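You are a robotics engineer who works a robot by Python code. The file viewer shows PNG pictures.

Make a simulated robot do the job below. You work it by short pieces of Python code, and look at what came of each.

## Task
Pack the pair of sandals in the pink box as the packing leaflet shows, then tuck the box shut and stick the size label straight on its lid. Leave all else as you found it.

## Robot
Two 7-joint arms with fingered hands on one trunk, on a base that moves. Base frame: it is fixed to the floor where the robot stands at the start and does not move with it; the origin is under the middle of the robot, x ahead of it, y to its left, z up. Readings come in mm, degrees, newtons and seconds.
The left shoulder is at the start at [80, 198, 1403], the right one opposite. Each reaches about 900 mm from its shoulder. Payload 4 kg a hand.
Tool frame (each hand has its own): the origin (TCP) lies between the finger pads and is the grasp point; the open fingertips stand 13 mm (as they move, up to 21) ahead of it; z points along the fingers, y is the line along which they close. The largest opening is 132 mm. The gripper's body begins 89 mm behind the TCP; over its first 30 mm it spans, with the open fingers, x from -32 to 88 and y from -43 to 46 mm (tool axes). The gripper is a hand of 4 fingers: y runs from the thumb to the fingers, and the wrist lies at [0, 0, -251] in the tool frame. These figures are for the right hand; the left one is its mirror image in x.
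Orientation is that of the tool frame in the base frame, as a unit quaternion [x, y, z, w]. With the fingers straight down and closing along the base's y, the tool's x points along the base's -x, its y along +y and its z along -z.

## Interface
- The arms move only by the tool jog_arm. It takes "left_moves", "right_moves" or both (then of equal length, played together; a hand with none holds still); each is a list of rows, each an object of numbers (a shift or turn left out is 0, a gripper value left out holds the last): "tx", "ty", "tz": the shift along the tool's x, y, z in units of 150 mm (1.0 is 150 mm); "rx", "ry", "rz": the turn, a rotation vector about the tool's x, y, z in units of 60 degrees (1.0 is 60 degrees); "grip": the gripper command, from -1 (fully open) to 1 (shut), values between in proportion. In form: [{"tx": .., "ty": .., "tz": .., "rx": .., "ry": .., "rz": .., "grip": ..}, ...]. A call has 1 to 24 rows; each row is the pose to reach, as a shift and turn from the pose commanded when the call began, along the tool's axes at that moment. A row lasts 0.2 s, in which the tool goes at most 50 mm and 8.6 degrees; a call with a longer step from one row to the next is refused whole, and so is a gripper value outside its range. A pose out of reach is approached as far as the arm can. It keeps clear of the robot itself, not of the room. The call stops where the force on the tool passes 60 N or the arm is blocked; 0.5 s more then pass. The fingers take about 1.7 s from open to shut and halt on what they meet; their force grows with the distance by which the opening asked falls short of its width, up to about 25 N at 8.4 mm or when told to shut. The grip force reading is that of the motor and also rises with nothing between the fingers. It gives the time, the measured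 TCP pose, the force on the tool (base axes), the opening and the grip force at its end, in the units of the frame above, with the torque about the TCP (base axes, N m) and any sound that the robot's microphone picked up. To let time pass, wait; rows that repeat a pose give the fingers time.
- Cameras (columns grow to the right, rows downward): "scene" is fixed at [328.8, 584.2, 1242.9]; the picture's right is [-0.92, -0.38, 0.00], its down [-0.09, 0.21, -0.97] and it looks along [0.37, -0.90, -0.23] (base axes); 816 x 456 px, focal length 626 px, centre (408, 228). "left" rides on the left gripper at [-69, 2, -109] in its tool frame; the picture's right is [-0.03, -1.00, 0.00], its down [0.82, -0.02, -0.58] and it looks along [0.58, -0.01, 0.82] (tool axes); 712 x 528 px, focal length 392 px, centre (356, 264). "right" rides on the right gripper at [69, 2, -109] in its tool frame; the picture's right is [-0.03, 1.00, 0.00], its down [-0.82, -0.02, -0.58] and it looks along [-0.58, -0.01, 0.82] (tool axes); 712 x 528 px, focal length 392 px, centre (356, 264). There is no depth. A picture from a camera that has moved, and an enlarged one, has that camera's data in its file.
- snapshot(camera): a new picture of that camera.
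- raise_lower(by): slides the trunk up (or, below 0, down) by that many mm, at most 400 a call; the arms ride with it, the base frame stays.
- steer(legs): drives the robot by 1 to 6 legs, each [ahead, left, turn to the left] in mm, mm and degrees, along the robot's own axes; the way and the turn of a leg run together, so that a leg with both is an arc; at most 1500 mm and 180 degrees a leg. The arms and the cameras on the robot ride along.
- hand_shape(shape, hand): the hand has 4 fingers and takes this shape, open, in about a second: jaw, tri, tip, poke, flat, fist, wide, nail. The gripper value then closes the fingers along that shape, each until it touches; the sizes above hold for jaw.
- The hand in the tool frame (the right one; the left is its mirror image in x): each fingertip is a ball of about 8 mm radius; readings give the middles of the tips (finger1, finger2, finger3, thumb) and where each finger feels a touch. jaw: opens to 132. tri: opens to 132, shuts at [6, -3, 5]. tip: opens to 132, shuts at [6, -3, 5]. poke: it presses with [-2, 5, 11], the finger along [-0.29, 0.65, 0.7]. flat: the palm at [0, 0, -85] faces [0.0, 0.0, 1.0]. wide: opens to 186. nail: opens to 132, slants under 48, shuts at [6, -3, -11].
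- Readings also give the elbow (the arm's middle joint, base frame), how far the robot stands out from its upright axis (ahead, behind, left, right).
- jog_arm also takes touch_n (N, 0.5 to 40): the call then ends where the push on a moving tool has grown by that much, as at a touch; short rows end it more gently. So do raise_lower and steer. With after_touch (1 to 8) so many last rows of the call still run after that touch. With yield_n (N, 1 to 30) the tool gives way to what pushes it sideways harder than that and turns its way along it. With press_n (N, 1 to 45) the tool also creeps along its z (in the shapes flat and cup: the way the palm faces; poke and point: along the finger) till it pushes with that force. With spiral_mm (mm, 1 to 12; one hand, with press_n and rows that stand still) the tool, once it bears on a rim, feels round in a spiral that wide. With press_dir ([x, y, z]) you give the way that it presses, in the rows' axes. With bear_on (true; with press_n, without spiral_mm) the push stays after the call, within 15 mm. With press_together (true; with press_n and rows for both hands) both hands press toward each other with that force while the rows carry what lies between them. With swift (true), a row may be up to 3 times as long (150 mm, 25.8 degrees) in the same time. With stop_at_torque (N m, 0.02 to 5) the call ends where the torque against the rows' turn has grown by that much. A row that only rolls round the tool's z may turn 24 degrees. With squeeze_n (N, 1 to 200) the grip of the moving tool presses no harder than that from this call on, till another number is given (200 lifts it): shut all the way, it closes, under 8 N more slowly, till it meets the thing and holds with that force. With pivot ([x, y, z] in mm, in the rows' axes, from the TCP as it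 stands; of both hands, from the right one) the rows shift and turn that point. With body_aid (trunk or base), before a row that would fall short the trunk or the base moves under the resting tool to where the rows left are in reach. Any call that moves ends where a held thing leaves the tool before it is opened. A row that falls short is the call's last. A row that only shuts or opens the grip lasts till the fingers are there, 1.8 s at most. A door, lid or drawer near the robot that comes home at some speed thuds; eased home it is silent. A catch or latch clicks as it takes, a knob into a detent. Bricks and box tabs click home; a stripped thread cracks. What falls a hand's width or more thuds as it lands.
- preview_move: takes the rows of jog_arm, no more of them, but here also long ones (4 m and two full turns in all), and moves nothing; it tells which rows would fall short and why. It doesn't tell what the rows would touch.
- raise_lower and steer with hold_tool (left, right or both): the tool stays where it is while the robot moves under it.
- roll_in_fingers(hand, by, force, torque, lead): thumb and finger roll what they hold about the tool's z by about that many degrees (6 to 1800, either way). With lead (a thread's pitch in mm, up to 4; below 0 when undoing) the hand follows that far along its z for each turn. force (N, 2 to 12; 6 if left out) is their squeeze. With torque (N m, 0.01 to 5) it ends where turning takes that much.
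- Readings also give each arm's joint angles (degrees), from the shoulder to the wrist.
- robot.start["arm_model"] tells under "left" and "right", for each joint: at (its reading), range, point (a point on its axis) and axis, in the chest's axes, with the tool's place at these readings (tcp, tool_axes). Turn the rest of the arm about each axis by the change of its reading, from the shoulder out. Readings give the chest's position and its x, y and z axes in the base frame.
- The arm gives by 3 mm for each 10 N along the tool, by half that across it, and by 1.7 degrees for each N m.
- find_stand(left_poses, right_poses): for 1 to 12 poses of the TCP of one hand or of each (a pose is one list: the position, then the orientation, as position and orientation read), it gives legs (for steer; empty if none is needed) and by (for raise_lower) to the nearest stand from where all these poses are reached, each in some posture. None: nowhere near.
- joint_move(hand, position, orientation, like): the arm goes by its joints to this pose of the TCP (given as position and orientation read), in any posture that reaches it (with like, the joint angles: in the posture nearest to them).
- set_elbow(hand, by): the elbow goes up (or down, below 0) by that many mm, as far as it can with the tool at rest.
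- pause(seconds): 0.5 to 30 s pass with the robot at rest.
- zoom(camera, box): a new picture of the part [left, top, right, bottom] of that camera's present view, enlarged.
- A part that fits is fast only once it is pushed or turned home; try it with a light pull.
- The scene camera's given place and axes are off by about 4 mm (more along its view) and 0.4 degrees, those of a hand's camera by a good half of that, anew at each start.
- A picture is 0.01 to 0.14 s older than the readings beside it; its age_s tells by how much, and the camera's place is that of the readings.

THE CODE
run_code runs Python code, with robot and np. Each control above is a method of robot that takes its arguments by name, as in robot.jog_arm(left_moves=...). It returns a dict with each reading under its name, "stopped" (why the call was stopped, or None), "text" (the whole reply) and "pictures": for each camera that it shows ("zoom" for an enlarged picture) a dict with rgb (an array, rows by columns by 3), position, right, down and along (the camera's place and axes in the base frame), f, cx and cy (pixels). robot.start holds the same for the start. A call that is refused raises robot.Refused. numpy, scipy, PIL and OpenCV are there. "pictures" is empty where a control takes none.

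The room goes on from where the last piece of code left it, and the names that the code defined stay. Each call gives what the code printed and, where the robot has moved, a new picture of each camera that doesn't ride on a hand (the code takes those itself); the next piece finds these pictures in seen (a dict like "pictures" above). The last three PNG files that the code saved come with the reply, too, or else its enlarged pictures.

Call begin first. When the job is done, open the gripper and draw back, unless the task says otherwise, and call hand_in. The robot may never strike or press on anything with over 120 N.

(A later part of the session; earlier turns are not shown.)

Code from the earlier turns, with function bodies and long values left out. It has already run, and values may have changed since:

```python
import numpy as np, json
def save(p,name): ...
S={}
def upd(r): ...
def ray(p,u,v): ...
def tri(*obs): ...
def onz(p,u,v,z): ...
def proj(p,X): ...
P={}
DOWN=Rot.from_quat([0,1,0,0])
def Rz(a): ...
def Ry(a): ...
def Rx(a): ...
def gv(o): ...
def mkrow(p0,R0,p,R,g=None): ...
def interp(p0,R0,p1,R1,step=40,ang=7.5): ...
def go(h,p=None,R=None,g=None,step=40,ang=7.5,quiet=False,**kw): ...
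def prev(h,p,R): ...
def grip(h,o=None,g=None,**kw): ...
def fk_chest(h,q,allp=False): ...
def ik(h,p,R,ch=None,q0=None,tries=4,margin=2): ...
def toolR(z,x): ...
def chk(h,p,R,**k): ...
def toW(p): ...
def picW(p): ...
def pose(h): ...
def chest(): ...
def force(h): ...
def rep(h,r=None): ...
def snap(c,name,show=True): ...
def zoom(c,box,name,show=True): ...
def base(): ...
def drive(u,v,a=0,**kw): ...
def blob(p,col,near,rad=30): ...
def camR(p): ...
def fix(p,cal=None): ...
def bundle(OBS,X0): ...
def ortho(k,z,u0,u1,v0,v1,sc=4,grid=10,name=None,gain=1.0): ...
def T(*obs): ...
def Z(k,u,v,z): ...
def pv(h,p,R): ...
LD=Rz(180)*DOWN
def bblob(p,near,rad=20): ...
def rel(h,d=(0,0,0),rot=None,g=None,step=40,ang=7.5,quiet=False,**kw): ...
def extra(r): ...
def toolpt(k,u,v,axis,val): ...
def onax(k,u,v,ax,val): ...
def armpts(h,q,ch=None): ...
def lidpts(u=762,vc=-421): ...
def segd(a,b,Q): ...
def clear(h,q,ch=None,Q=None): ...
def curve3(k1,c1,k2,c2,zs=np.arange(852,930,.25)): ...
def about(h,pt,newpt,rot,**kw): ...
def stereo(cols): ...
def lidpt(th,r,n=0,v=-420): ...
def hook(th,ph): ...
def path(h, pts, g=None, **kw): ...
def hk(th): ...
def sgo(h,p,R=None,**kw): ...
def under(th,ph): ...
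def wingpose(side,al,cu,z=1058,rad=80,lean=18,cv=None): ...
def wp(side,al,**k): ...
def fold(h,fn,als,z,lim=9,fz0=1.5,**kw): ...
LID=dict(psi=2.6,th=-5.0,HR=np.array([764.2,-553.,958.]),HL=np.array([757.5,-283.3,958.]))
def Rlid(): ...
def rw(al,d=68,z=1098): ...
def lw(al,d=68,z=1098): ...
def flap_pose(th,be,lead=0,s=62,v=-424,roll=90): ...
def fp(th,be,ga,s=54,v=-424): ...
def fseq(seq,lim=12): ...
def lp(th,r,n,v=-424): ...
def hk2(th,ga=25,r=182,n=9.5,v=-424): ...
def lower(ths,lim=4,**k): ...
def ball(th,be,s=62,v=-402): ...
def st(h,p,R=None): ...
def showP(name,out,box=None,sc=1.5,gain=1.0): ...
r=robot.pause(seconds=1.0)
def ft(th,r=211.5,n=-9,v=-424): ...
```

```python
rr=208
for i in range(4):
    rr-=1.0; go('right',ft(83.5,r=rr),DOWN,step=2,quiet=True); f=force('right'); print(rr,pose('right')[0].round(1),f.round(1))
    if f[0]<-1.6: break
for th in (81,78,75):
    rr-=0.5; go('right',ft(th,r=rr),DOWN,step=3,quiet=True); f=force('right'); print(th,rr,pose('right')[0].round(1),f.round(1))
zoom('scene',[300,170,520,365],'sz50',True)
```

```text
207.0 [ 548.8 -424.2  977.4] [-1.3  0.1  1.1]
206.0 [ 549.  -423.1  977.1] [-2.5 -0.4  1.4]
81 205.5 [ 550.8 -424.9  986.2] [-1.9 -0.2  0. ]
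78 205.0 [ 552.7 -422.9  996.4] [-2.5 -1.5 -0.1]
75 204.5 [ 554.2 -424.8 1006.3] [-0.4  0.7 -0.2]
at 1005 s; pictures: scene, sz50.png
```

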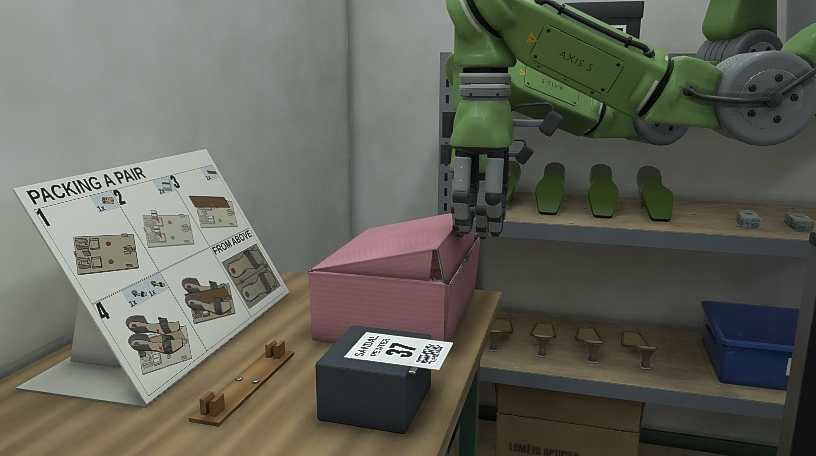

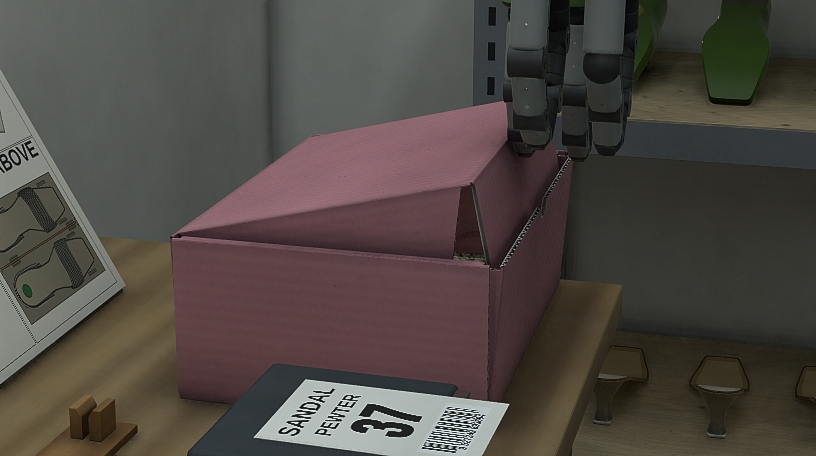

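```python
for th in (74.5,72,69,66,63,60):
    rr-= 1.0 if force('right')[0]>-1.8 else 0.3
    go('right',ft(th,r=rr),DOWN,step=3,quiet=True); f=force('right'); print(th,rr,pose('right')[0].round(1),f.round(1))
rel('right',(-25,0,15),step=10)
zoom('scene',[300,170,520,365],'sz51',True)
```

```text
74.5 203.5 [ 556.9 -422.8 1009.9] [-3.4 -0.   0.3]
72 203.2 [ 559.  -424.9 1017.7] [-0.8  0.7  0.5]
69 202.2 [ 562.8 -423.  1026. ] [-2.1  0.5  0.5]
66 201.89999999999998 [ 566.3 -425.4 1038.3] [-0.3  0.4 -0.5]
63 200.89999999999998 [ 571.3 -424.2 1044.3] [-2.4 -0.4  0.7]
60 200.59999999999997 [ 578.1 -423.2 1056.1] [-1.7  0.1  1.1]
right pos [ 554.2 -424.2 1072.6] z [0.002, 0.002, -1.0] y [0.001, 1.0, 0.002] F [0.3 0.9 0.9] M [0.0, 0.01, 0.0] open 0.0 gf 24.7 stop None
at 1013 s; pictures: scene, sz51.png
```

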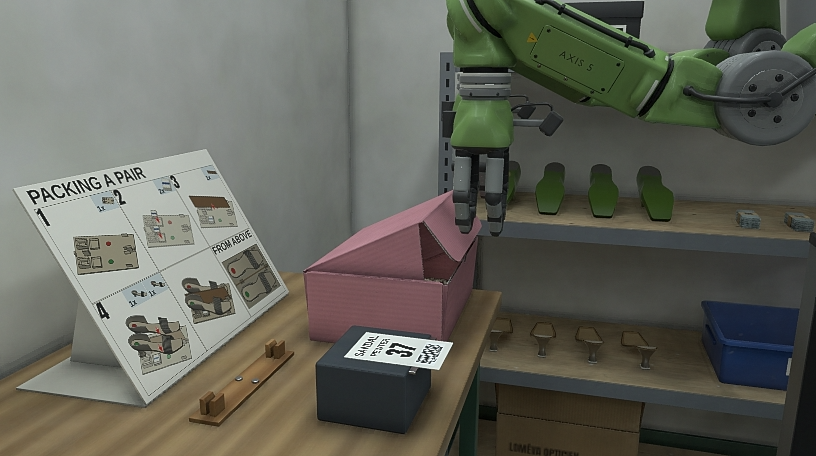

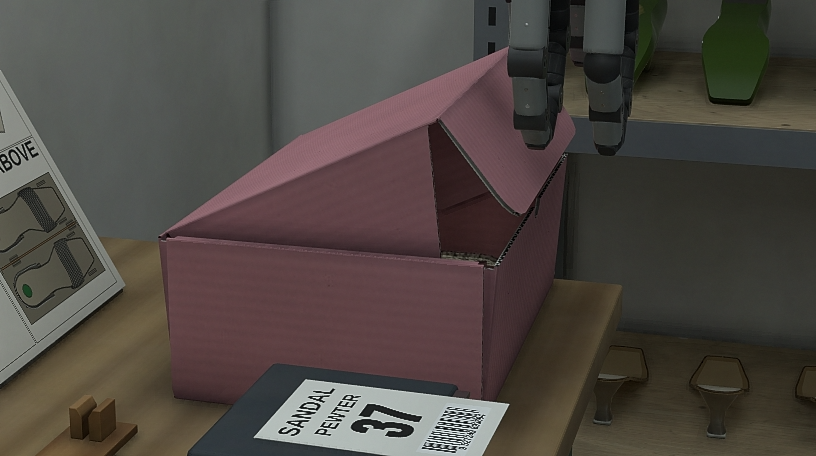

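```python
cr=onax('sz51',437,120,1,-288); tp=onax('sz51',519,214,1,-304); hg=onax('sz51',162,238,1,-285); print(cr,tp,hg)
th0=np.degrees(np.arctan2(hg[0]-cr[0],cr[2]-hg[2])); b0=np.degrees(np.arctan2(cr[0]-tp[0],tp[2]-cr[2])); print(th0,b0,np.hypot(*(cr-hg)[[0,2]]))
HN=np.array([hg[0]-0.5,-424,957.])
seq=[(th0,b0-th0,106,110),(th0,b0-th0,106,60),(45,73,100,60),(25,73,88,60),(0,73,70,60),(-24,73,50,60)]
for bu,bv,bz in ((40,-420,1430),(0,-420,1430),(-30,-420,1430),(0,-420,1380),(0,-480,1430)):
    ch=(np.array([bu,bv,float(bz)]),np.eye(3)); q=np.array([-33,-2,13,74,38,48,113.]); print(bu,bv,bz)
    for th,be,ga,s in seq:
        p,R=fp(th,be,ga,s=s); e,q=ik('right',p,R,ch=ch,q0=q,tries=2); print('    ',p.round(0),round(float(e),1),q.round(0).astype(int).tolist(), np.array(armpts('right',q,ch)).round(0)[3].tolist())
```

```text
[ 601.1 -288.  1045.3] [ 552.8 -304.   985.5] [ 783.6 -285.   956. ]
63.93980892741454 141.0651370214559 203.15796202804697
40 -420 1430
     [ 530. -424.  958.] 0.0 [-49, -1, 0, 57, 28, 82, 115] [137.0, -596.0, 1093.0]
     [ 561. -424.  997.] 0.0 [-44, -5, 4, 64, 31, 71, 114] [134.0, -603.0, 1095.0]
     [ 584. -424. 1069.] 0.0 [-42, -16, 17, 81, 54, 53, 98] [114.0, -622.0, 1102.0]
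     [ 635. -424. 1130.] 0.0 [-36, -23, 40, 82, 94, 44, 61] [136.0, -605.0, 1126.0]
     [ 721. -424. 1176.] 0.0 [-28, -9, 55, 67, 130, 60, 17] [225.0, -561.0, 1174.0]
     [ 816. -424. 1182.] 0.0 [-21, 26, 46, 40, 141, 77, 0] [347.0, -530.0, 1261.0]
0 -420 1430
     [ 530. -424.  958.] 0.0 [-43, 5, -2, 51, 24, 78, 121] [122.0, -577.0, 1097.0]
     [ 561. -424.  997.] 0.0 [-39, 1, 3, 59, 28, 67, 120] [120.0, -584.0, 1098.0]
     [ 584. -424. 1069.] 0.0 [-37, -11, 18, 75, 52, 48, 102] [99.0, -603.0, 1103.0]
     [ 635. -424. 1130.] 0.0 [-32, -18, 43, 72, 95, 39, 63] [124.0, -589.0, 1134.0]
     [ 721. -424. 1176.] 0.0 [-25, -2, 56, 56, 132, 55, 19] [215.0, -553.0, 1193.0]
     [ 816. -424. 1182.] 0.0 [-20, 38, 40, 29, 144, 69, 3] [337.0, -526.0, 1295.0]
-30 -420 1430
     [ 530. -424.  958.] 0.0 [-39, 11, -3, 45, 20, 76, 125] [117.0, -562.0, 1103.0]
     [ 561. -424.  997.] 0.0 [-36, 7, 2, 53, 25, 65, 124] [114.0, -571.0, 1103.0]
     [ 584. -424. 1069.] 0.0 [-34, -7, 18, 70, 50, 45, 106] [91.0, -590.0, 1106.0]
     [ 635. -424. 1130.] 0.0 [-30, -14, 46, 64, 95, 36, 66] [118.0, -578.0, 1144.0]
     [ 721. -424. 1176.] 0.0 [-24, 3, 58, 45, 133, 50, 22] [208.0, -547.0, 1213.0]
     [ 816. -424. 1182.] 0.0 [-19, 49, 31, 19, 146, 61, 7] [332.0, -522.0, 1329.0]
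0 -420 1380
     [ 530. -424.  958.] 0.0 [-43, -5, 5, 67, 32, 68, 114] [94.0, -604.0, 1045.0]
     [ 561. -424.  997.] 0.0 [-39, -6, 9, 71, 36, 58, 113] [99.0, -601.0, 1047.0]
     [ 584. -424. 1069.] 0.0 [-37, -16, 24, 82, 63, 44, 90] [92.0, -607.0, 1058.0]
     [ 635. -424. 1130.] 0.0 [-32, -20, 49, 76, 105, 42, 50] [127.0, -587.0, 1093.0]
     [ 721. -424. 1176.] 0.0 [-25, 0, 59, 58, 133, 62, 12] [225.0, -548.0, 1157.0]
     [ 816. -424. 1182.] 0.0 [-20, 41, 41, 30, 142, 76, -1] [343.0, -523.0, 1265.0]
0 -480 1430
     [ 530. -424.  958.] 0.0 [-51, 17, -5, 38, 26, 87, 116] [154.0, -587.0, 1112.0]
     [ 561. -424.  997.] 0.0 [-47, 11, 1, 49, 30, 75, 114] [148.0, -604.0, 1108.0]
     [ 584. -424. 1069.] 0.0 [-45, -3, 16, 68, 53, 56, 96] [125.0, -632.0, 1107.0]
     [ 635. -424. 1130.] 0.0 [-40, -7, 35, 70, 90, 48, 63] [147.0, -621.0, 1132.0]
     [ 721. -424. 1176.] 0.0 [-32, 8, 46, 56, 124, 59, 25] [231.0, -583.0, 1194.0]
     [ 816. -424. 1182.] 0.0 [-25, 47, 28, 28, 139, 68, 10] [346.0, -553.0, 1309.0]
at 1013 s; pictures: none, as the robot has not moved
```

```python
def dg(th,ga,s=22,ind=5,v=-424,be=77):
    # far tip on the flap's outer face, s from the crease, pressed in by ind
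    b=np.radians(th+be); c=lp(th,202,0,v); R=Ry(-ga)*DOWN
    return c+np.array([-s*np.sin(b)+(9.5-ind)*np.cos(b),0,s*np.cos(b)+(9.5-ind)*np.sin(b)])-R.apply([-18,0,5]),R
for bu in (100,60):
    ch=(np.array([bu,-420,1430.]),np.eye(3)); q=np.array(S['right_joint angles'],float); print(bu)
    for th,ga in ((64,10),(50,10),(35,10),(20,10),(10,5),(0,0),(-10,0),(-24,0),(-24,10)):
        p,R=dg(th,ga); e,q=ik('right',p,R,ch=ch,q0=q,tries=2); print('   ',th,ga,p.round(0),round(float(e),1),q.round(0).astype(int).tolist())
```

```text
100
    64 10 [ 566. -424. 1033.] 0.0 [-29, -17, 65, 66, 125, 135, 68]
    50 10 [ 589. -424. 1079.] 0.0 [-28, -12, 72, 58, 120, 141, 61]
    35 10 [ 627. -424. 1120.] 0.0 [-26, -2, 73, 48, 118, 145, 56]
    20 10 [ 673. -424. 1150.] 0.0 [-23, 13, 68, 40, 118, 145, 54]
    10 5 [ 708. -424. 1165.] 0.0 [-21, 30, 57, 29, 120, 145, 52]
    0 0 [ 745. -424. 1173.] 0.0 [-19, 51, 38, 21, 125, 142, 54]
    -10 0 [ 782. -424. 1174.] 0.0 [-18, 69, 15, 19, 133, 130, 61]
    -24 0 [ 832. -424. 1163.] 21.7 [-16, 89, -12, 19, 144, 110, 71]
    -24 10 [ 832. -424. 1160.] 0.0 [-18, 77, -6, 33, 139, 115, 69]
60
    64 10 [ 566. -424. 1033.] 0.0 [-27, -8, 62, 59, 128, 131, 68]
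    50 10 [ 589. -424. 1079.] 0.0 [-25, -2, 66, 52, 124, 137, 62]
    35 10 [ 627. -424. 1120.] 0.0 [-24, 9, 66, 43, 122, 140, 58]
    20 10 [ 673. -424. 1150.] 0.0 [-22, 24, 58, 35, 123, 138, 57]
    10 5 [ 708. -424. 1165.] 0.0 [-19, 43, 44, 25, 126, 137, 57]
    0 0 [ 745. -424. 1173.] 0.0 [-18, 72, 13, 18, 134, 128, 62]
    -10 0 [ 782. -424. 1174.] 15.2 [-17, 89, -12, 19, 143, 114, 69]
    -24 0 [ 832. -424. 1163.] 45.8 [-16, 88, -12, 19, 148, 102, 74]
    -24 10 [ 832. -424. 1160.] 19.6 [-17, 88, -12, 19, 148, 97, 77]
at 1013 s; pictures: none, as the robot has not moved
```

```python
p,R=dg(64,10,ind=-12); sgo('right',p,R,step=15,touch_n=3)
ind=2
for th in (64,61,56,51,46,41,36,31,26):
    p,R=dg(th,10,ind=ind); go('right',p,R,step=4,quiet=True); f=force('right')
    b=np.radians(th+90); N=f[0]*np.cos(b)+f[2]*np.sin(b); Tn=-f[0]*np.sin(b)+f[2]*np.cos(b)
    print(th,ind,pose('right')[0].round(1),f.round(1),round(N,1),round(Tn,1))
    want=2.2 if th>50 else 3.5
    ind=round(ind+float(np.clip((want-N)*1.0,-1.5,1.5)),1)
zoom('scene',[290,110,520,365],'sz52',True)
```

```text
right pos [ 553.5 -422.5 1043.9] z [0.176, -0.002, -0.984] y [0.001, 1.0, -0.002] F [-0.6 -0.5  0.1] M [-0.0, -0.01, -0.03] open 0.0 gf 25.5 stop None
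64 2 [ 561.6 -424.1 1034.5] [-1.6  0.4  0.3] 1.5 0.4
61 2.7 [ 568.5 -424.4 1044.4] [-0.3  0.4  0.4] 0.4 -0.2
56 4.2 [ 576.  -424.3 1060.2] [-1.1 -1.3  0.4] 1.1 0.3
51 5.3 [ 588.7 -423.9 1075.4] [ 0.7 -0.3 -0.2] -0.6 -0.3
46 6.8 [ 600.5 -422.5 1088.7] [0.4 0.2 0.4] -0.0 -0.6
41 8.3 [ 610.  -425.5 1102.7] [ 0.8 -0.6 -0.7] -1.1 -0.2
36 9.8 [ 625.9 -424.4 1112.5] [-0.3  0.1 -0.4] -0.2 0.5
31 11.3 [ 638.8 -423.8 1124.4] [ 0.1 -0.3  0.9] 0.7 -0.5
26 12.8 [ 658.1 -424.3 1133.1] [ 0.1  0.2 -0.5] -0.5 0.1
at 1026 s; pictures: scene, sz52.png
```

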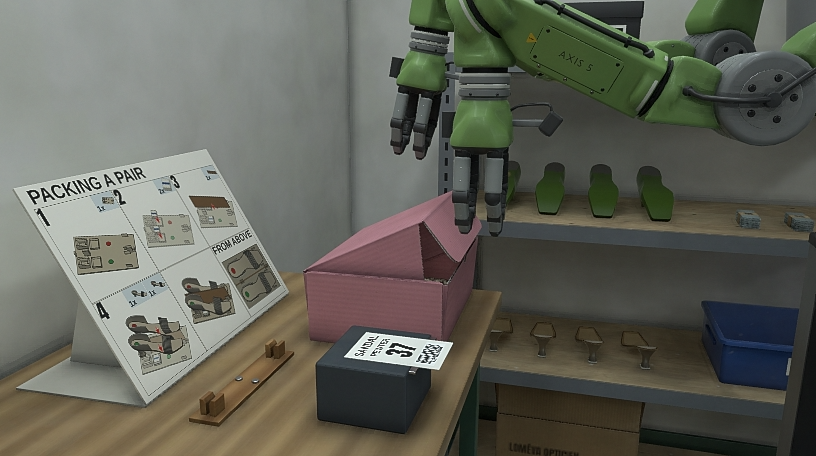

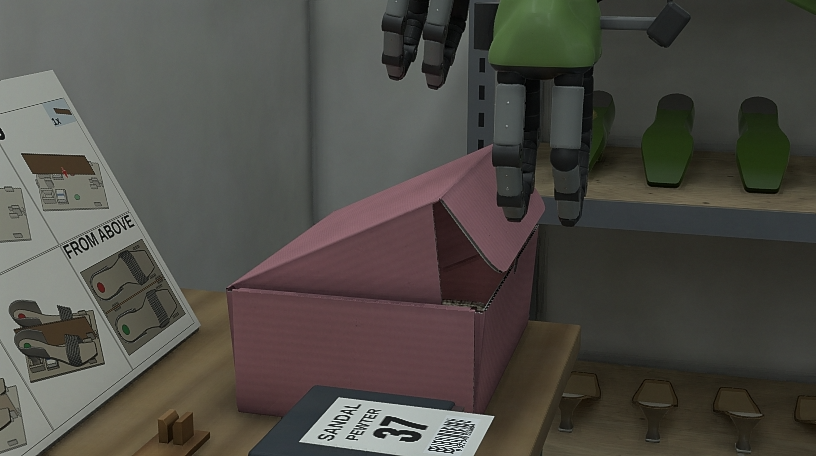

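```python
def fk(u,z,ga,v=-424):
    R=Ry(-ga)*DOWN
    return np.array([u,v,z])-R.apply([18,0,5]),R
FK=[(505,975,90),(560,972,90),(558,985,90),(566,1020,90),(586,1061,90),(610,1099,90),(640,1134,88),(678,1158,80),(719,1177,68),(784,1189,55),(835,1186,45)]
for bu,bv,bz in ((40,-420,1430),(0,-420,1430),(20,-360,1430)):
    ch=(np.array([bu,bv,float(bz)]),np.eye(3)); q=np.array([-35,-10,20,75,100,60,130.]); print(bu,bv,bz)
    for a in FK:
        p,R=fk(*a); e,q=ik('right',p,R,ch=ch,q0=q,tries=2); print('    ',p.round(0),round(float(e),1),q.round(0).astype(int).tolist())
```

```text
40 -420 1430
     [ 500. -424.  993.] 11.0 [-57, -9, -12, 101, 67, 69, 170]
     [ 555. -424.  990.] 17.2 [-48, -4, -12, 98, 73, 57, 170]
     [ 553. -424. 1003.] 12.5 [-48, -5, -12, 100, 73, 57, 170]
     [ 561. -424. 1038.] 0.9 [-46, -5, -12, 104, 73, 53, 170]
     [ 581. -424. 1079.] 0.0 [-43, -5, -9, 109, 82, 50, 160]
     [ 605. -424. 1117.] 0.0 [-40, -3, -6, 111, 91, 48, 150]
     [ 636. -424. 1152.] 0.0 [-36, 0, -3, 112, 105, 48, 134]
     [ 676. -424. 1177.] 0.0 [-32, 7, 2, 110, 121, 58, 112]
     [ 721. -424. 1196.] 0.0 [-28, 17, 7, 103, 130, 77, 92]
     [ 790. -424. 1207.] 0.0 [-23, 36, 7, 84, 135, 90, 82]
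     [ 844. -424. 1202.] 0.0 [-19, 54, 1, 63, 139, 90, 81]
0 -420 1430
     [ 500. -424.  993.] 15.0 [-50, -6, -12, 100, 71, 60, 170]
     [ 555. -424.  990.] 19.8 [-42, 0, -12, 95, 76, 50, 170]
     [ 553. -424. 1003.] 15.0 [-42, 0, -12, 97, 76, 50, 170]
     [ 561. -424. 1038.] 3.1 [-40, 0, -12, 100, 76, 47, 170]
     [ 581. -424. 1079.] 0.0 [-38, 0, -10, 104, 84, 44, 161]
     [ 605. -424. 1117.] 0.0 [-35, 2, -7, 106, 95, 43, 150]
     [ 636. -424. 1152.] 0.0 [-32, 6, -3, 106, 108, 44, 134]
     [ 676. -424. 1177.] 0.0 [-29, 13, 1, 103, 125, 55, 112]
     [ 721. -424. 1196.] 0.0 [-25, 24, 5, 95, 133, 72, 94]
     [ 790. -424. 1207.] 0.0 [-21, 44, 3, 75, 138, 83, 85]
     [ 844. -424. 1202.] 0.0 [-18, 66, -4, 47, 144, 78, 87]
20 -360 1430
     [ 500. -424.  993.] 22.1 [-44, -15, -12, 109, 74, 54, 170]
     [ 555. -424.  990.] 23.8 [-35, -8, -12, 104, 80, 42, 170]
     [ 553. -424. 1003.] 19.4 [-35, -9, -12, 106, 80, 42, 170]
     [ 561. -424. 1038.] 7.5 [-33, -9, -12, 109, 81, 39, 170]
     [ 581. -424. 1079.] 0.0 [-30, -8, -10, 112, 88, 35, 163]
     [ 605. -424. 1117.] 0.0 [-28, -6, -7, 114, 102, 35, 147]
     [ 636. -424. 1152.] 0.0 [-25, -2, -2, 114, 119, 38, 128]
     [ 676. -424. 1177.] 0.0 [-22, 5, 3, 112, 135, 52, 104]
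     [ 721. -424. 1196.] 0.0 [-19, 16, 8, 104, 140, 74, 86]
     [ 790. -424. 1207.] 0.0 [-15, 35, 8, 84, 141, 87, 77]
     [ 844. -424. 1202.] 0.0 [-13, 54, 2, 61, 145, 88, 76]
at 1026 s; pictures: none, as the robot has not moved
```

```python
def fk(u,z,ga,v=-424):
    R=Ry(-ga)*Rz(90)*DOWN
    return np.array([u,v,z])-R.apply([0,74,5]),R
FK=[(505,975,88),(561,972,88),(560,985,88),(568,1020,88),(588,1061,88),(612,1099,88),(642,1134,85),(678,1158,78),(719,1177,68),(784,1189,55),(835,1186,45)]
for bu,bv,bz in ((60,-420,1430),(20,-420,1430)):
    ch=(np.array([bu,bv,float(bz)]),np.eye(3)); q=np.array([-36,-18,34,88,96,44,57.]); print(bu,bv,bz)
    for a in FK:
        p,R=fk(*a); e,q=ik('right',p,R,ch=ch,q0=q,tries=2); print('    ',p.round(0),round(float(e),1),q.round(0).astype(int).tolist())
```

```text
60 -420 1430
     [ 503. -424. 1049.] 0.0 [-60, -32, 24, 94, 70, 70, 74]
     [ 559. -424. 1046.] 0.0 [-49, -26, 24, 89, 74, 57, 78]
     [ 558. -424. 1059.] 0.0 [-49, -28, 25, 91, 76, 57, 75]
     [ 566. -424. 1094.] 0.0 [-48, -29, 30, 94, 82, 56, 67]
     [ 586. -424. 1135.] 0.0 [-45, -30, 35, 96, 89, 54, 58]
     [ 610. -424. 1173.] 0.0 [-41, -28, 40, 95, 97, 53, 49]
     [ 643. -424. 1208.] 0.0 [-37, -25, 47, 92, 110, 55, 35]
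     [ 688. -424. 1231.] 0.0 [-33, -17, 54, 84, 122, 62, 18]
     [ 742. -424. 1247.] 0.0 [-28, -3, 58, 71, 130, 74, 4]
     [ 822. -424. 1252.] 0.0 [-22, 23, 50, 49, 137, 84, -4]
     [ 884. -424. 1242.] 0.0 [-19, 51, 31, 29, 142, 82, -5]
20 -420 1430
     [ 503. -424. 1049.] 0.0 [-52, -28, 24, 91, 74, 61, 76]
     [ 559. -424. 1046.] 0.0 [-43, -21, 23, 85, 77, 50, 79]
     [ 558. -424. 1059.] 0.0 [-43, -22, 25, 87, 79, 50, 76]
     [ 566. -424. 1094.] 0.0 [-42, -24, 29, 90, 85, 49, 68]
     [ 586. -424. 1135.] 0.0 [-39, -24, 35, 90, 94, 48, 58]
     [ 610. -424. 1173.] 0.0 [-37, -23, 41, 89, 102, 48, 48]
     [ 643. -424. 1208.] 0.0 [-33, -19, 47, 85, 114, 50, 34]
     [ 688. -424. 1231.] 0.0 [-29, -10, 53, 76, 126, 58, 18]
     [ 742. -424. 1247.] 0.0 [-25, 5, 55, 63, 133, 70, 5]
     [ 822. -424. 1252.] 0.0 [-20, 34, 43, 40, 140, 77, -2]
     [ 884. -424. 1242.] 0.0 [-18, 72, 10, 20, 146, 70, 1]
at 1026 s; pictures: none, as the robot has not moved
```

```python
drive(35,-420,0)
sgo('right',[560,-424,1150],Ry(-45)*Rz(60)*DOWN,g=-1)
sgo('right',[510,-424,1130],Ry(-75)*Rz(90)*DOWN)
p,R=fk(505,1000,88); sgo('right',p,R)
p,R=fk(525,973,88); sgo('right',p,R,step=15,touch_n=3)
zoom('scene',[400,170,560,330],'sz53',True); print(S['right_fingertips'])
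```

```text
base [  32.1 -423.9   -0.6] None
right pos [ 565.4 -420.9 1150.9] z [0.704, 0.005, -0.711] y [-0.618, 0.499, -0.608] F [ 0.3 -0.5  0.3] M [-0.01, -0.01, 0.01] open 131.9 gf 0.0 stop None
right pos [ 511.4 -428.  1130.7] z [0.966, -0.006, -0.258] y [-0.258, -0.002, -0.966] F [0.2 0.2 1.4] M [0.02, -0.02, -0.01] open 131.9 gf 0.0 stop None
right pos [ 502.6 -422.8 1073.5] z [0.999, 0.005, -0.034] y [-0.034, 0.006, -0.999] F [-1.3 -0.1 -0.1] M [0.03, -0.02, -0.01] open 131.9 gf 0.0 stop None
right pos [ 522.2 -422.6 1047.2] z [0.999, -0.005, -0.036] y [-0.036, -0.002, -0.999] F [-0.5  0.1  0.3] M [-0.04, 0.0, 0.01] open 131.9 gf 0.1 stop None
[[17.2, 73.9, 4.8], [-17.8, 74.3, 4.3], [-18.3, -73.9, 4.5], [18.2, -74.0, 4.8]]
at 1034 s; pictures: scene, sz53.png
```

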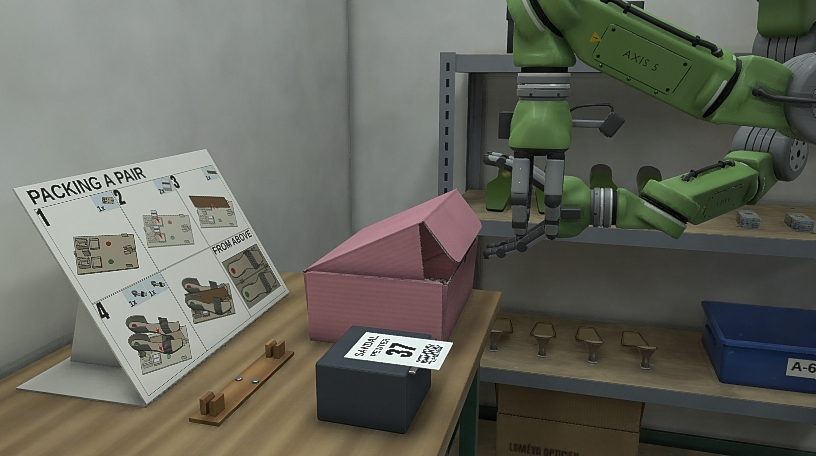

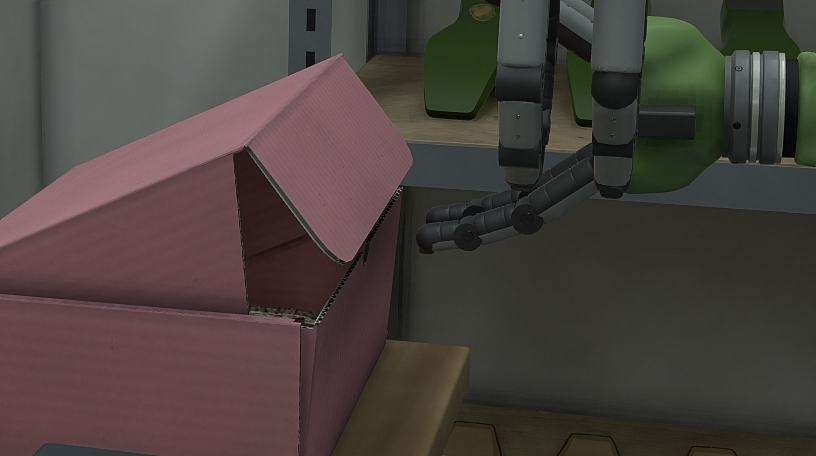

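```python
p,R=fk(564,971.5,88); go('right',p,R,step=5,touch_n=2.5)
zoom('scene',[410,200,520,300],'sz54',True)
def fks(seq,lim=5):
    for a in seq:
        p,R=fk(*a); t=pv('right',p,R)
        if 'short' in t: print(t); return
        go('right',p,R,step=8,ang=4,quiet=True); f=force('right'); print(a,f.round(1),S.get('stopped'))
        if S.get('stopped') or np.linalg.norm(f)>lim: print('halt'); return
if not S.get('stopped'): fks([(564,985,88),(566,1000,88),(572,1020,88),(592,1061,88)])
zoom('scene',[300,110,560,365],'sz55',True)
```

```text
right pos [ 562.3 -425.3 1044.3] z [0.999, 0.004, -0.035] y [-0.035, -0.003, -0.999] F [-0.1  0.5 -0.4] M [-0.03, 0.03, -0.02] open 131.9 gf 0.1 stop None
(564, 985, 88) [-1.3 -0.  -0.3] None
(566, 1000, 88) [0.  0.1 0.3] None
(572, 1020, 88) [-0.3  0.3 -0.2] None
(592, 1061, 88) [-0.5  0.4  0. ] None
at 1041 s; pictures: scene, sz54.png, sz55.png
```

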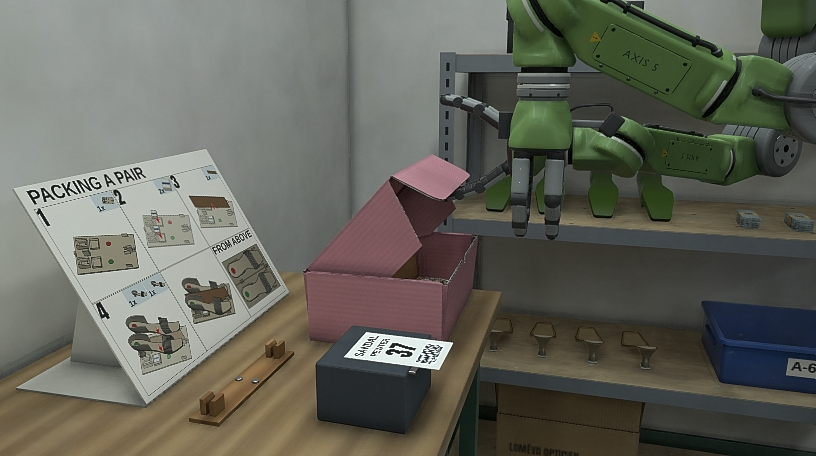

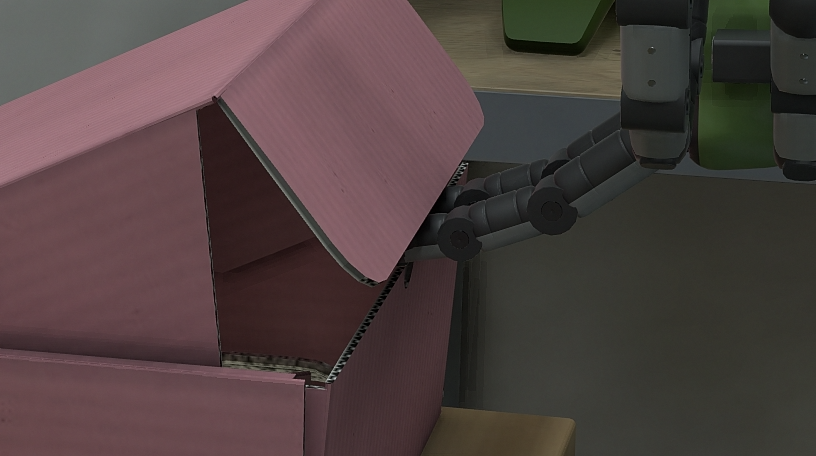

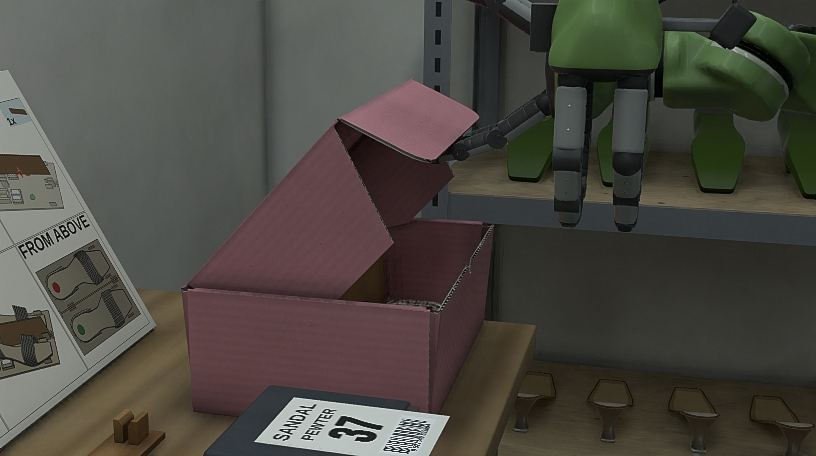

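```python
print(onax('sz55',432,161,1,-304),onax('sz55',338,121,1,-288))
fks([(606,1062,88),(630,1099,88),(660,1130,85),(695,1152,78)])
zoom('scene',[270,60,530,365],'sz56',True)
```

```text
[ 574.8 -304.  1074.3] [ 647.3 -288.  1105.5]
(606, 1062, 88) [ 0.2 -0.2 -1.4] None
(630, 1099, 88) [-0.2  0.  -0.7] None
(660, 1130, 85) [-1.   0.7 -0.2] None
(695, 1152, 78) [-0.6  0.8 -1.3] None
at 1047 s; pictures: scene, sz56.png
```

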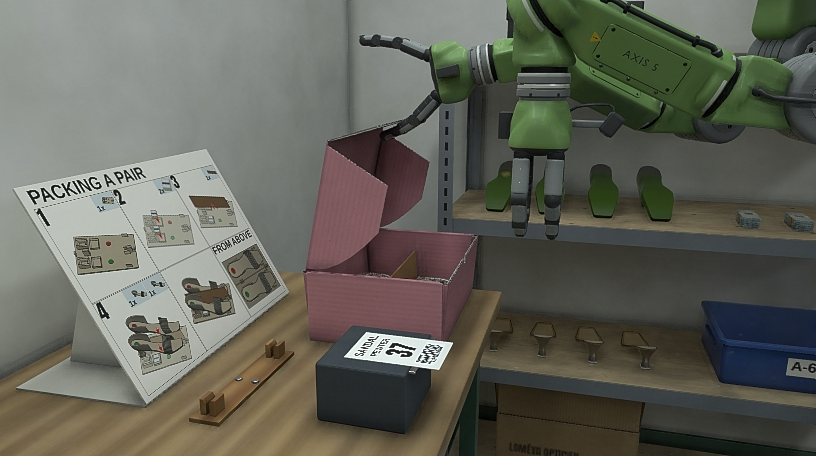

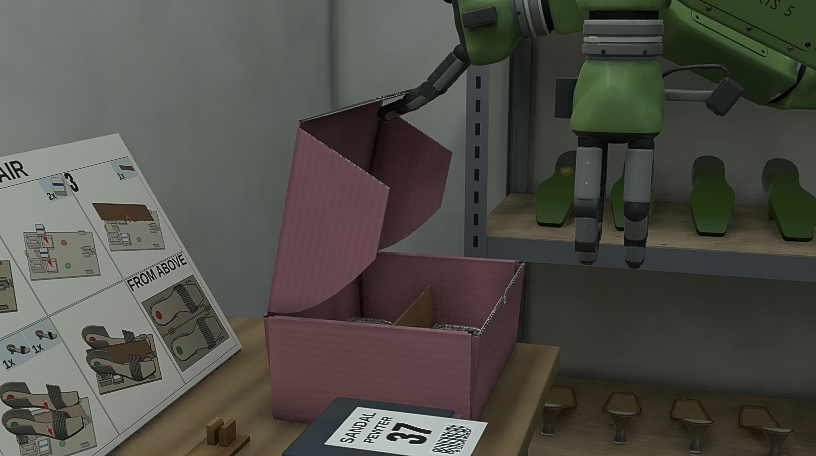

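```python
fks([(735,1170,68),(775,1180,60),(815,1181,52),(850,1176,45)])
zoom('scene',[220,40,530,365],'sz57',True)
fks([(815,1175,52),(775,1168,60),(735,1155,68),(690,1145,75),(640,1140,75)])
```

```text
(735, 1170, 68) [-1.2  0.5 -0.9] None
(775, 1180, 60) [ 0.2 -0.4 -0.1] None
(815, 1181, 52) [-1.   0.4 -1.5] None
(850, 1176, 45) [-0.8  0.5 -1.5] None
(815, 1175, 52) [-0.1 -0.2  0.1] None
(775, 1168, 60) [-0.1 -0.4  0.2] None
(735, 1155, 68) [ 0.3  0.3 -0.3] None
(690, 1145, 75) [ 0.9 -0.6  0. ] None
(640, 1140, 75) [-0.  -0.3  0.2] None
at 1065 s; pictures: scene, sz57.png
```

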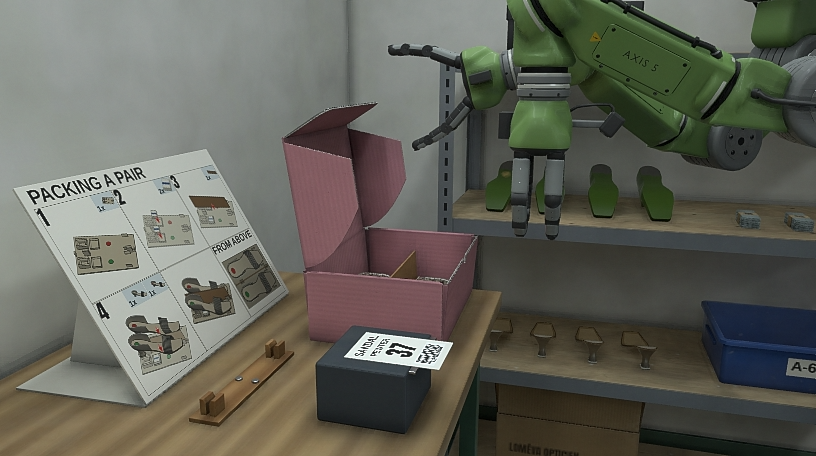

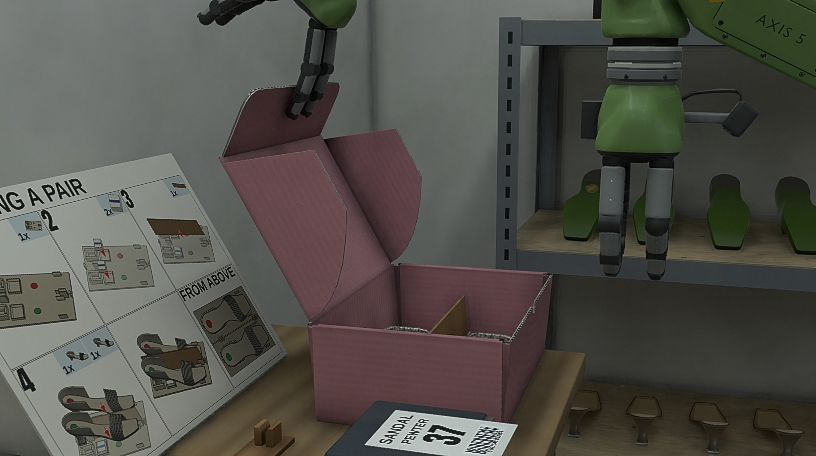

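```python
sgo('right',[560,-470,1150],Ry(-45)*Rz(55)*DOWN)
sgo('right',[500,-540,1075],DOWN)
drive(150,-424,0)
sgo('right',[618,-556,1005],DOWN)
sgo('left',[590,-230,1050],LD,g=-1)
sgo('left',[618,-288,1005],LD)
snap('left','l110',True); snap('right','r110',True)
```

```text
right pos [ 559.  -469.4 1151.4] z [0.712, 0.004, -0.702] y [-0.576, 0.575, -0.581] F [-0.1 -0.6 -0.1] M [0.02, -0.01, 0.0] open 132.0 gf 0.1 stop None
right pos [ 499.1 -541.4 1076.2] z [-0.006, 0.0, -1.0] y [0.003, 1.0, 0.0] F [ 1.1  0.1 -0.3] M [0.04, -0.02, 0.02] open 132.0 gf 0.1 stop None
base [ 143.9 -423.8   -0.5] None
right pos [ 618.4 -557.2 1006.8] z [0.002, 0.002, -1.0] y [-0.001, 1.0, 0.002] F [ 0.3 -0.2  0.1] M [0.01, 0.01, 0.02] open 132.0 gf 0.1 stop None
left pos [ 592.6 -230.1 1053.1] z [-0.002, -0.002, -1.0] y [0.005, -1.0, 0.002] F [-1.1 -0.5  0.9] M [-0.02, -0.01, -0.01] open 131.5 gf 0.1 stop None
left pos [ 613.9 -286.1 1003.6] z [0.0, 0.004, -1.0] y [-0.003, -1.0, -0.004] F [ 0.4  0.3 -0.1] M [-0.02, -0.01, 0.0] open 131.5 gf 0.1 stop None
at 1075 s; pictures: scene, l110.png, r110.png
```

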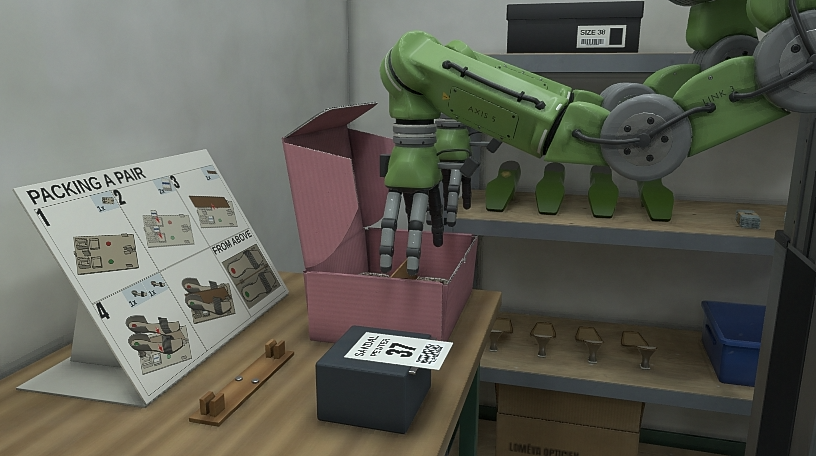

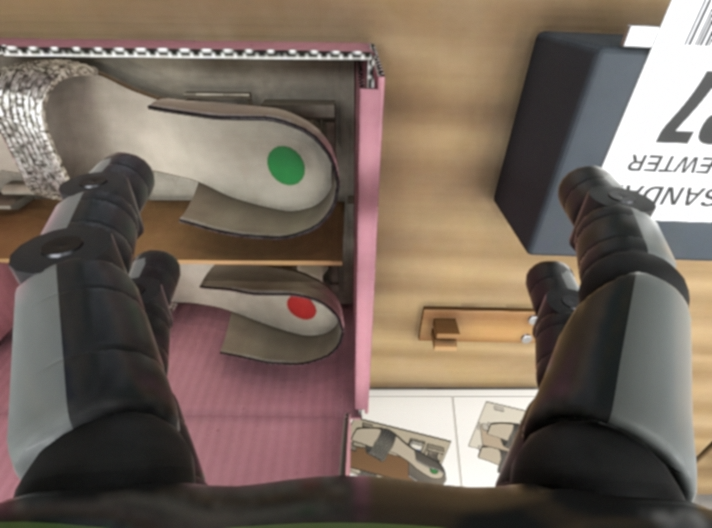

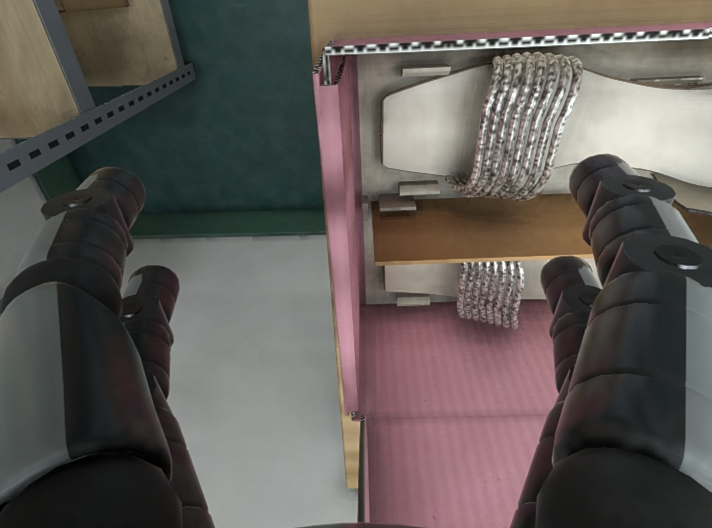

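```python
go('left',[618,-292,1005],LD)
zoom('left',[300,170,420,260],'lz110',False); zoom('right',[305,170,425,260],'rz110',False)
showP('lz110','v1',gain=2.2,sc=1.3); showP('rz110','v2',gain=1.6,sc=1.3)
print(P['lz110']['position'],P['lz110']['f'],P['rz110']['position'],P['rz110']['f'])
```

```text
left pos [ 619.4 -293.2 1006. ] z [0.0, 0.004, -1.0] y [-0.005, -1.0, -0.004] F [-0.3 -0.2 -0.1] M [0.0, 0.02, 0.04] open 131.5 gf 0.1 stop None
[ 550.7 -295.4 1114.2] 2299.3 [ 548.1 -555.4 1114.3] 2299.3
at 1076 s; pictures: scene, v1.png, v2.png
```

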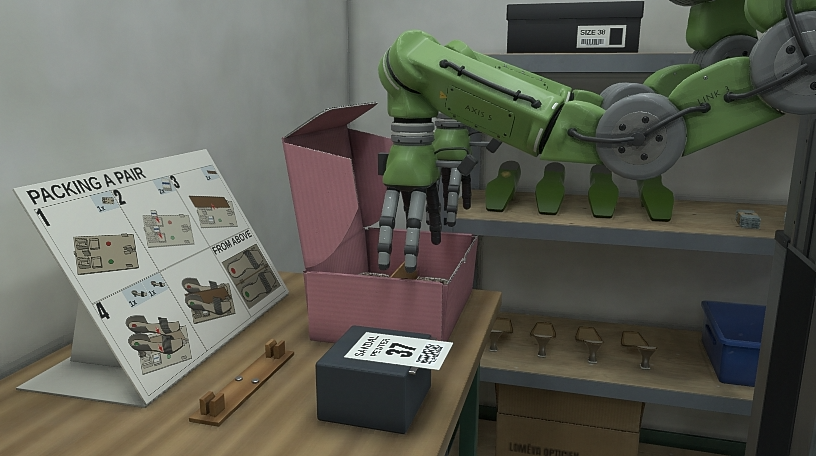

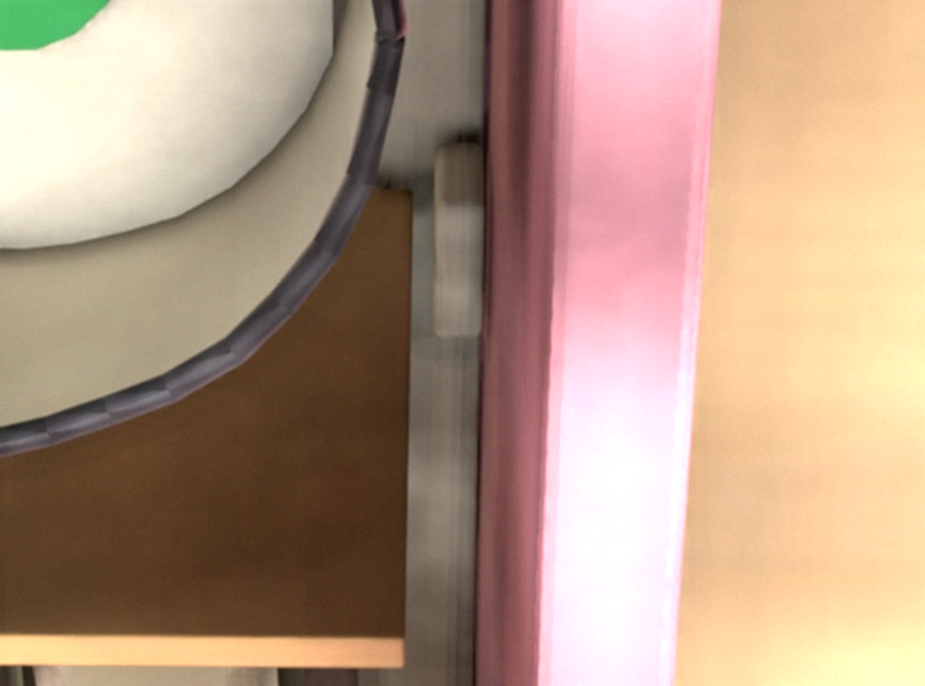

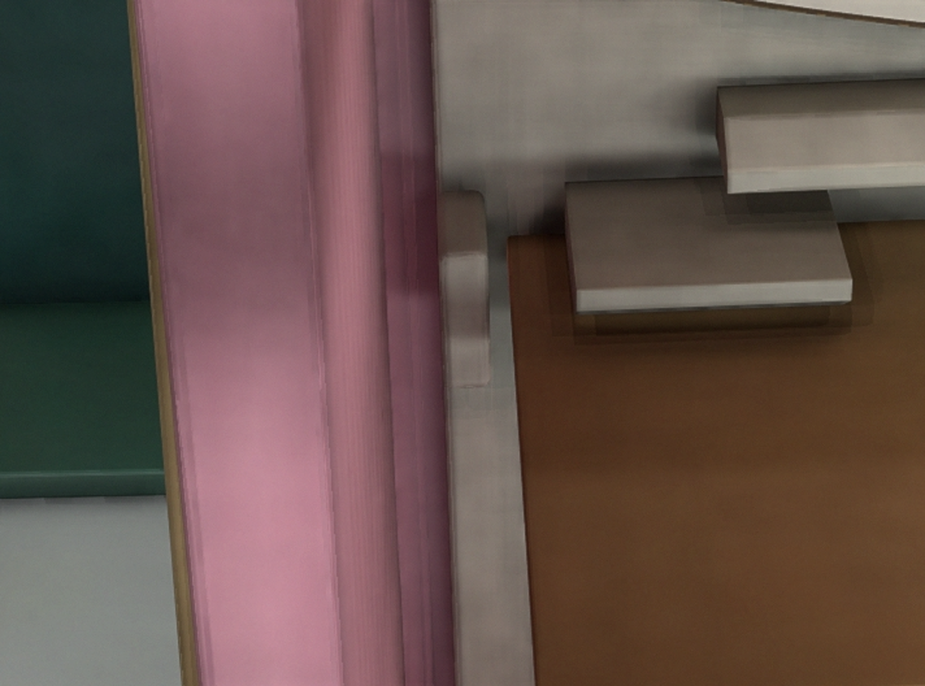

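```python
k=1.3
print('L wall top inner',onax('lz110',555/k,240/k,2,958.5),onax('lz110',542/k,660/k,2,958.5),'outer',onax('lz110',706/k,240/k,2,958.5))
print('L stop',onax('lz110',483/k,240/k,2,868),onax('lz110',435/k,240/k,2,868),'plate edge',onax('lz110',486/k,60/k,2,856),onax('lz110',475/k,660/k,2,856),'div',onax('lz110',413/k,195/k,2,856),onax('lz110',404/k,650/k,2,927))
print('R wall top inner',onax('rz110',318/k,300/k,2,958.5),onax('rz110',342/k,660/k,2,958.5),'outer',onax('rz110',168/k,300/k,2,958.5),'foot',onax('rz110',386/k,300/k,2,853))
print('R stop',onax('rz110',443/k,300/k,2,868),onax('rz110',488/k,300/k,2,868),'plate edge',onax('rz110',434/k,60/k,2,856),onax('rz110',457/k,660/k,2,856),'div',onax('rz110',509/k,238/k,2,856))
```

```text
L wall top inner [ 627.  -287.9  958.5] [ 656.3 -287.4  958.5] outer [ 626.8 -279.2  958.5]
L stop [ 671.6 -289.7  868. ] [ 671.7 -294.1  868. ] plate edge [ 659.3 -289.7  856. ] [ 726.  -288.6  856. ] div [ 673.  -296.2  856. ] [ 677.  -296.1  927. ]
R wall top inner [ 627.5 -563.1  958.5] [ 652.3 -562.7  958.5] outer [ 627.3 -571.6  958.5] foot [ 681.9 -560.9  853. ]
R stop [ 674.4 -555.5  868. ] [ 674.5 -551.4  868. ] plate edge [ 656.3 -555.8  856. ] [ 721.9 -554.8  856. ] div [ 674.3 -549.1  856. ]
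at 1076 s; pictures: none, as the robot has not moved
```

```python
sgo('left',[620,-290,1090],Ry(-8)*LD,g=gv(50)); sgo('right',[620,-558,1090],Ry(-8)*DOWN,g=gv(50))
zoom('scene',[260,80,420,300],'sz58',True)
```

```text
left pos [ 621.6 -291.3 1091.7] z [0.141, -0.009, -0.99] y [-0.005, -1.0, 0.008] F [ 0.5 -0.1 -0.3] M [0.0, 0.02, 0.0] open 85.4 gf 0.0 stop None
right pos [ 616.7 -557.2 1092.1] z [0.14, -0.006, -0.99] y [0.003, 1.0, -0.006] F [-0.   1.6  0. ] M [-0.02, 0.03, 0.0] open 48.7 gf 0.0 stop None
at 1080 s; pictures: scene, sz58.png
```

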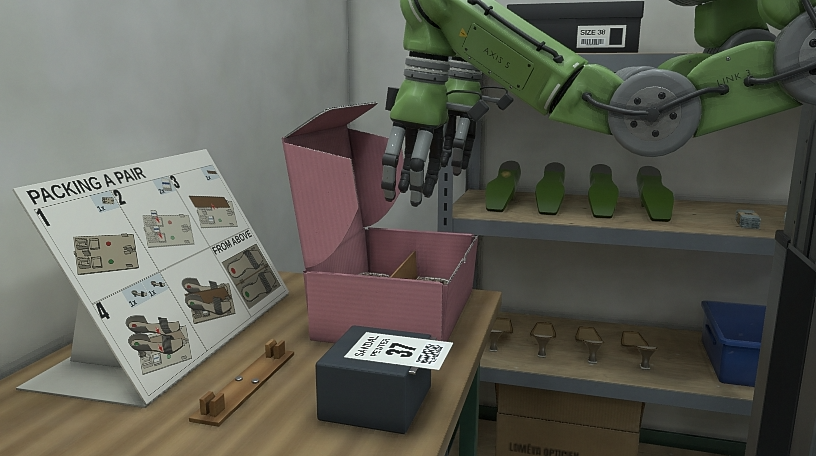

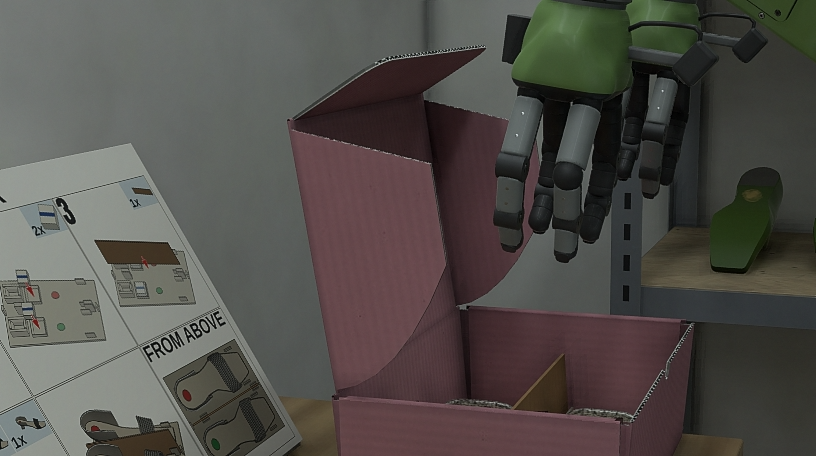

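```python
a=onax('sz58',291,131,1,-288); b=onax('sz58',336,389,1,-288); c=onax('sz58',458,308,1,-558); print(a,b,c,onax('sz58',445,266,1,-293),onax('sz58',432,164,1,-293))
th=-np.degrees(np.arctan2(a[0]-b[0],a[2]-b[2])); print(th)
LID.update(psi=0.9,th=th,HL=np.array([b[0]-2,-289.3,958.]),HR=np.array([c[0]-1.5,-557.,958.]))
def wv(h,al,d,z=1090,lean=25,off=0):
    s=1 if h=='left' else -1; a=np.radians(al); Rl=Rlid()
    H0=LID['HL'] if h=='left' else LID['HR']
    e=np.array([-np.sin(a),s*np.cos(a),0]); nout=np.array([np.cos(a),s*np.sin(a),0])
    R=Rl*(Rz(-90+al)*Ry(-lean)*LD if h=='left' else Rz(90-al)*Ry(-lean)*DOWN)
    return H0+Rl.apply(d*e+off*nout+[0,0,z-958]),R
for h in ('left','right'):
    p,R=wv(h,90,140,z=1075); sgo(h,p,R,step=25)
snap('left','l111',True); snap('right','r111',True)
```

```text
[ 810.7 -288.  1149.2] [ 784.  -288.   961.7] [ 784.7 -558.   959.6] [ 699.3 -293.  1057.5] [ 707.5 -293.  1128.9]
-8.123205467415195
left pos [ 660.2 -290.9 1091.7] z [0.293, 0.009, -0.956] y [0.015, -1.0, -0.004] F [-0.4 -0.3 -0.2] M [-0.01, -0.01, 0.0] open 49.7 gf 0.1 stop None
right pos [ 662.9 -559.3 1094.3] z [0.288, 0.007, -0.958] y [-0.015, 1.0, 0.003] F [-0.2  1.1 -0.3] M [-0.01, 0.04, -0.01] open 50.3 gf 0.0 stop None
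at 1082 s; pictures: scene, l111.png, r111.png
```

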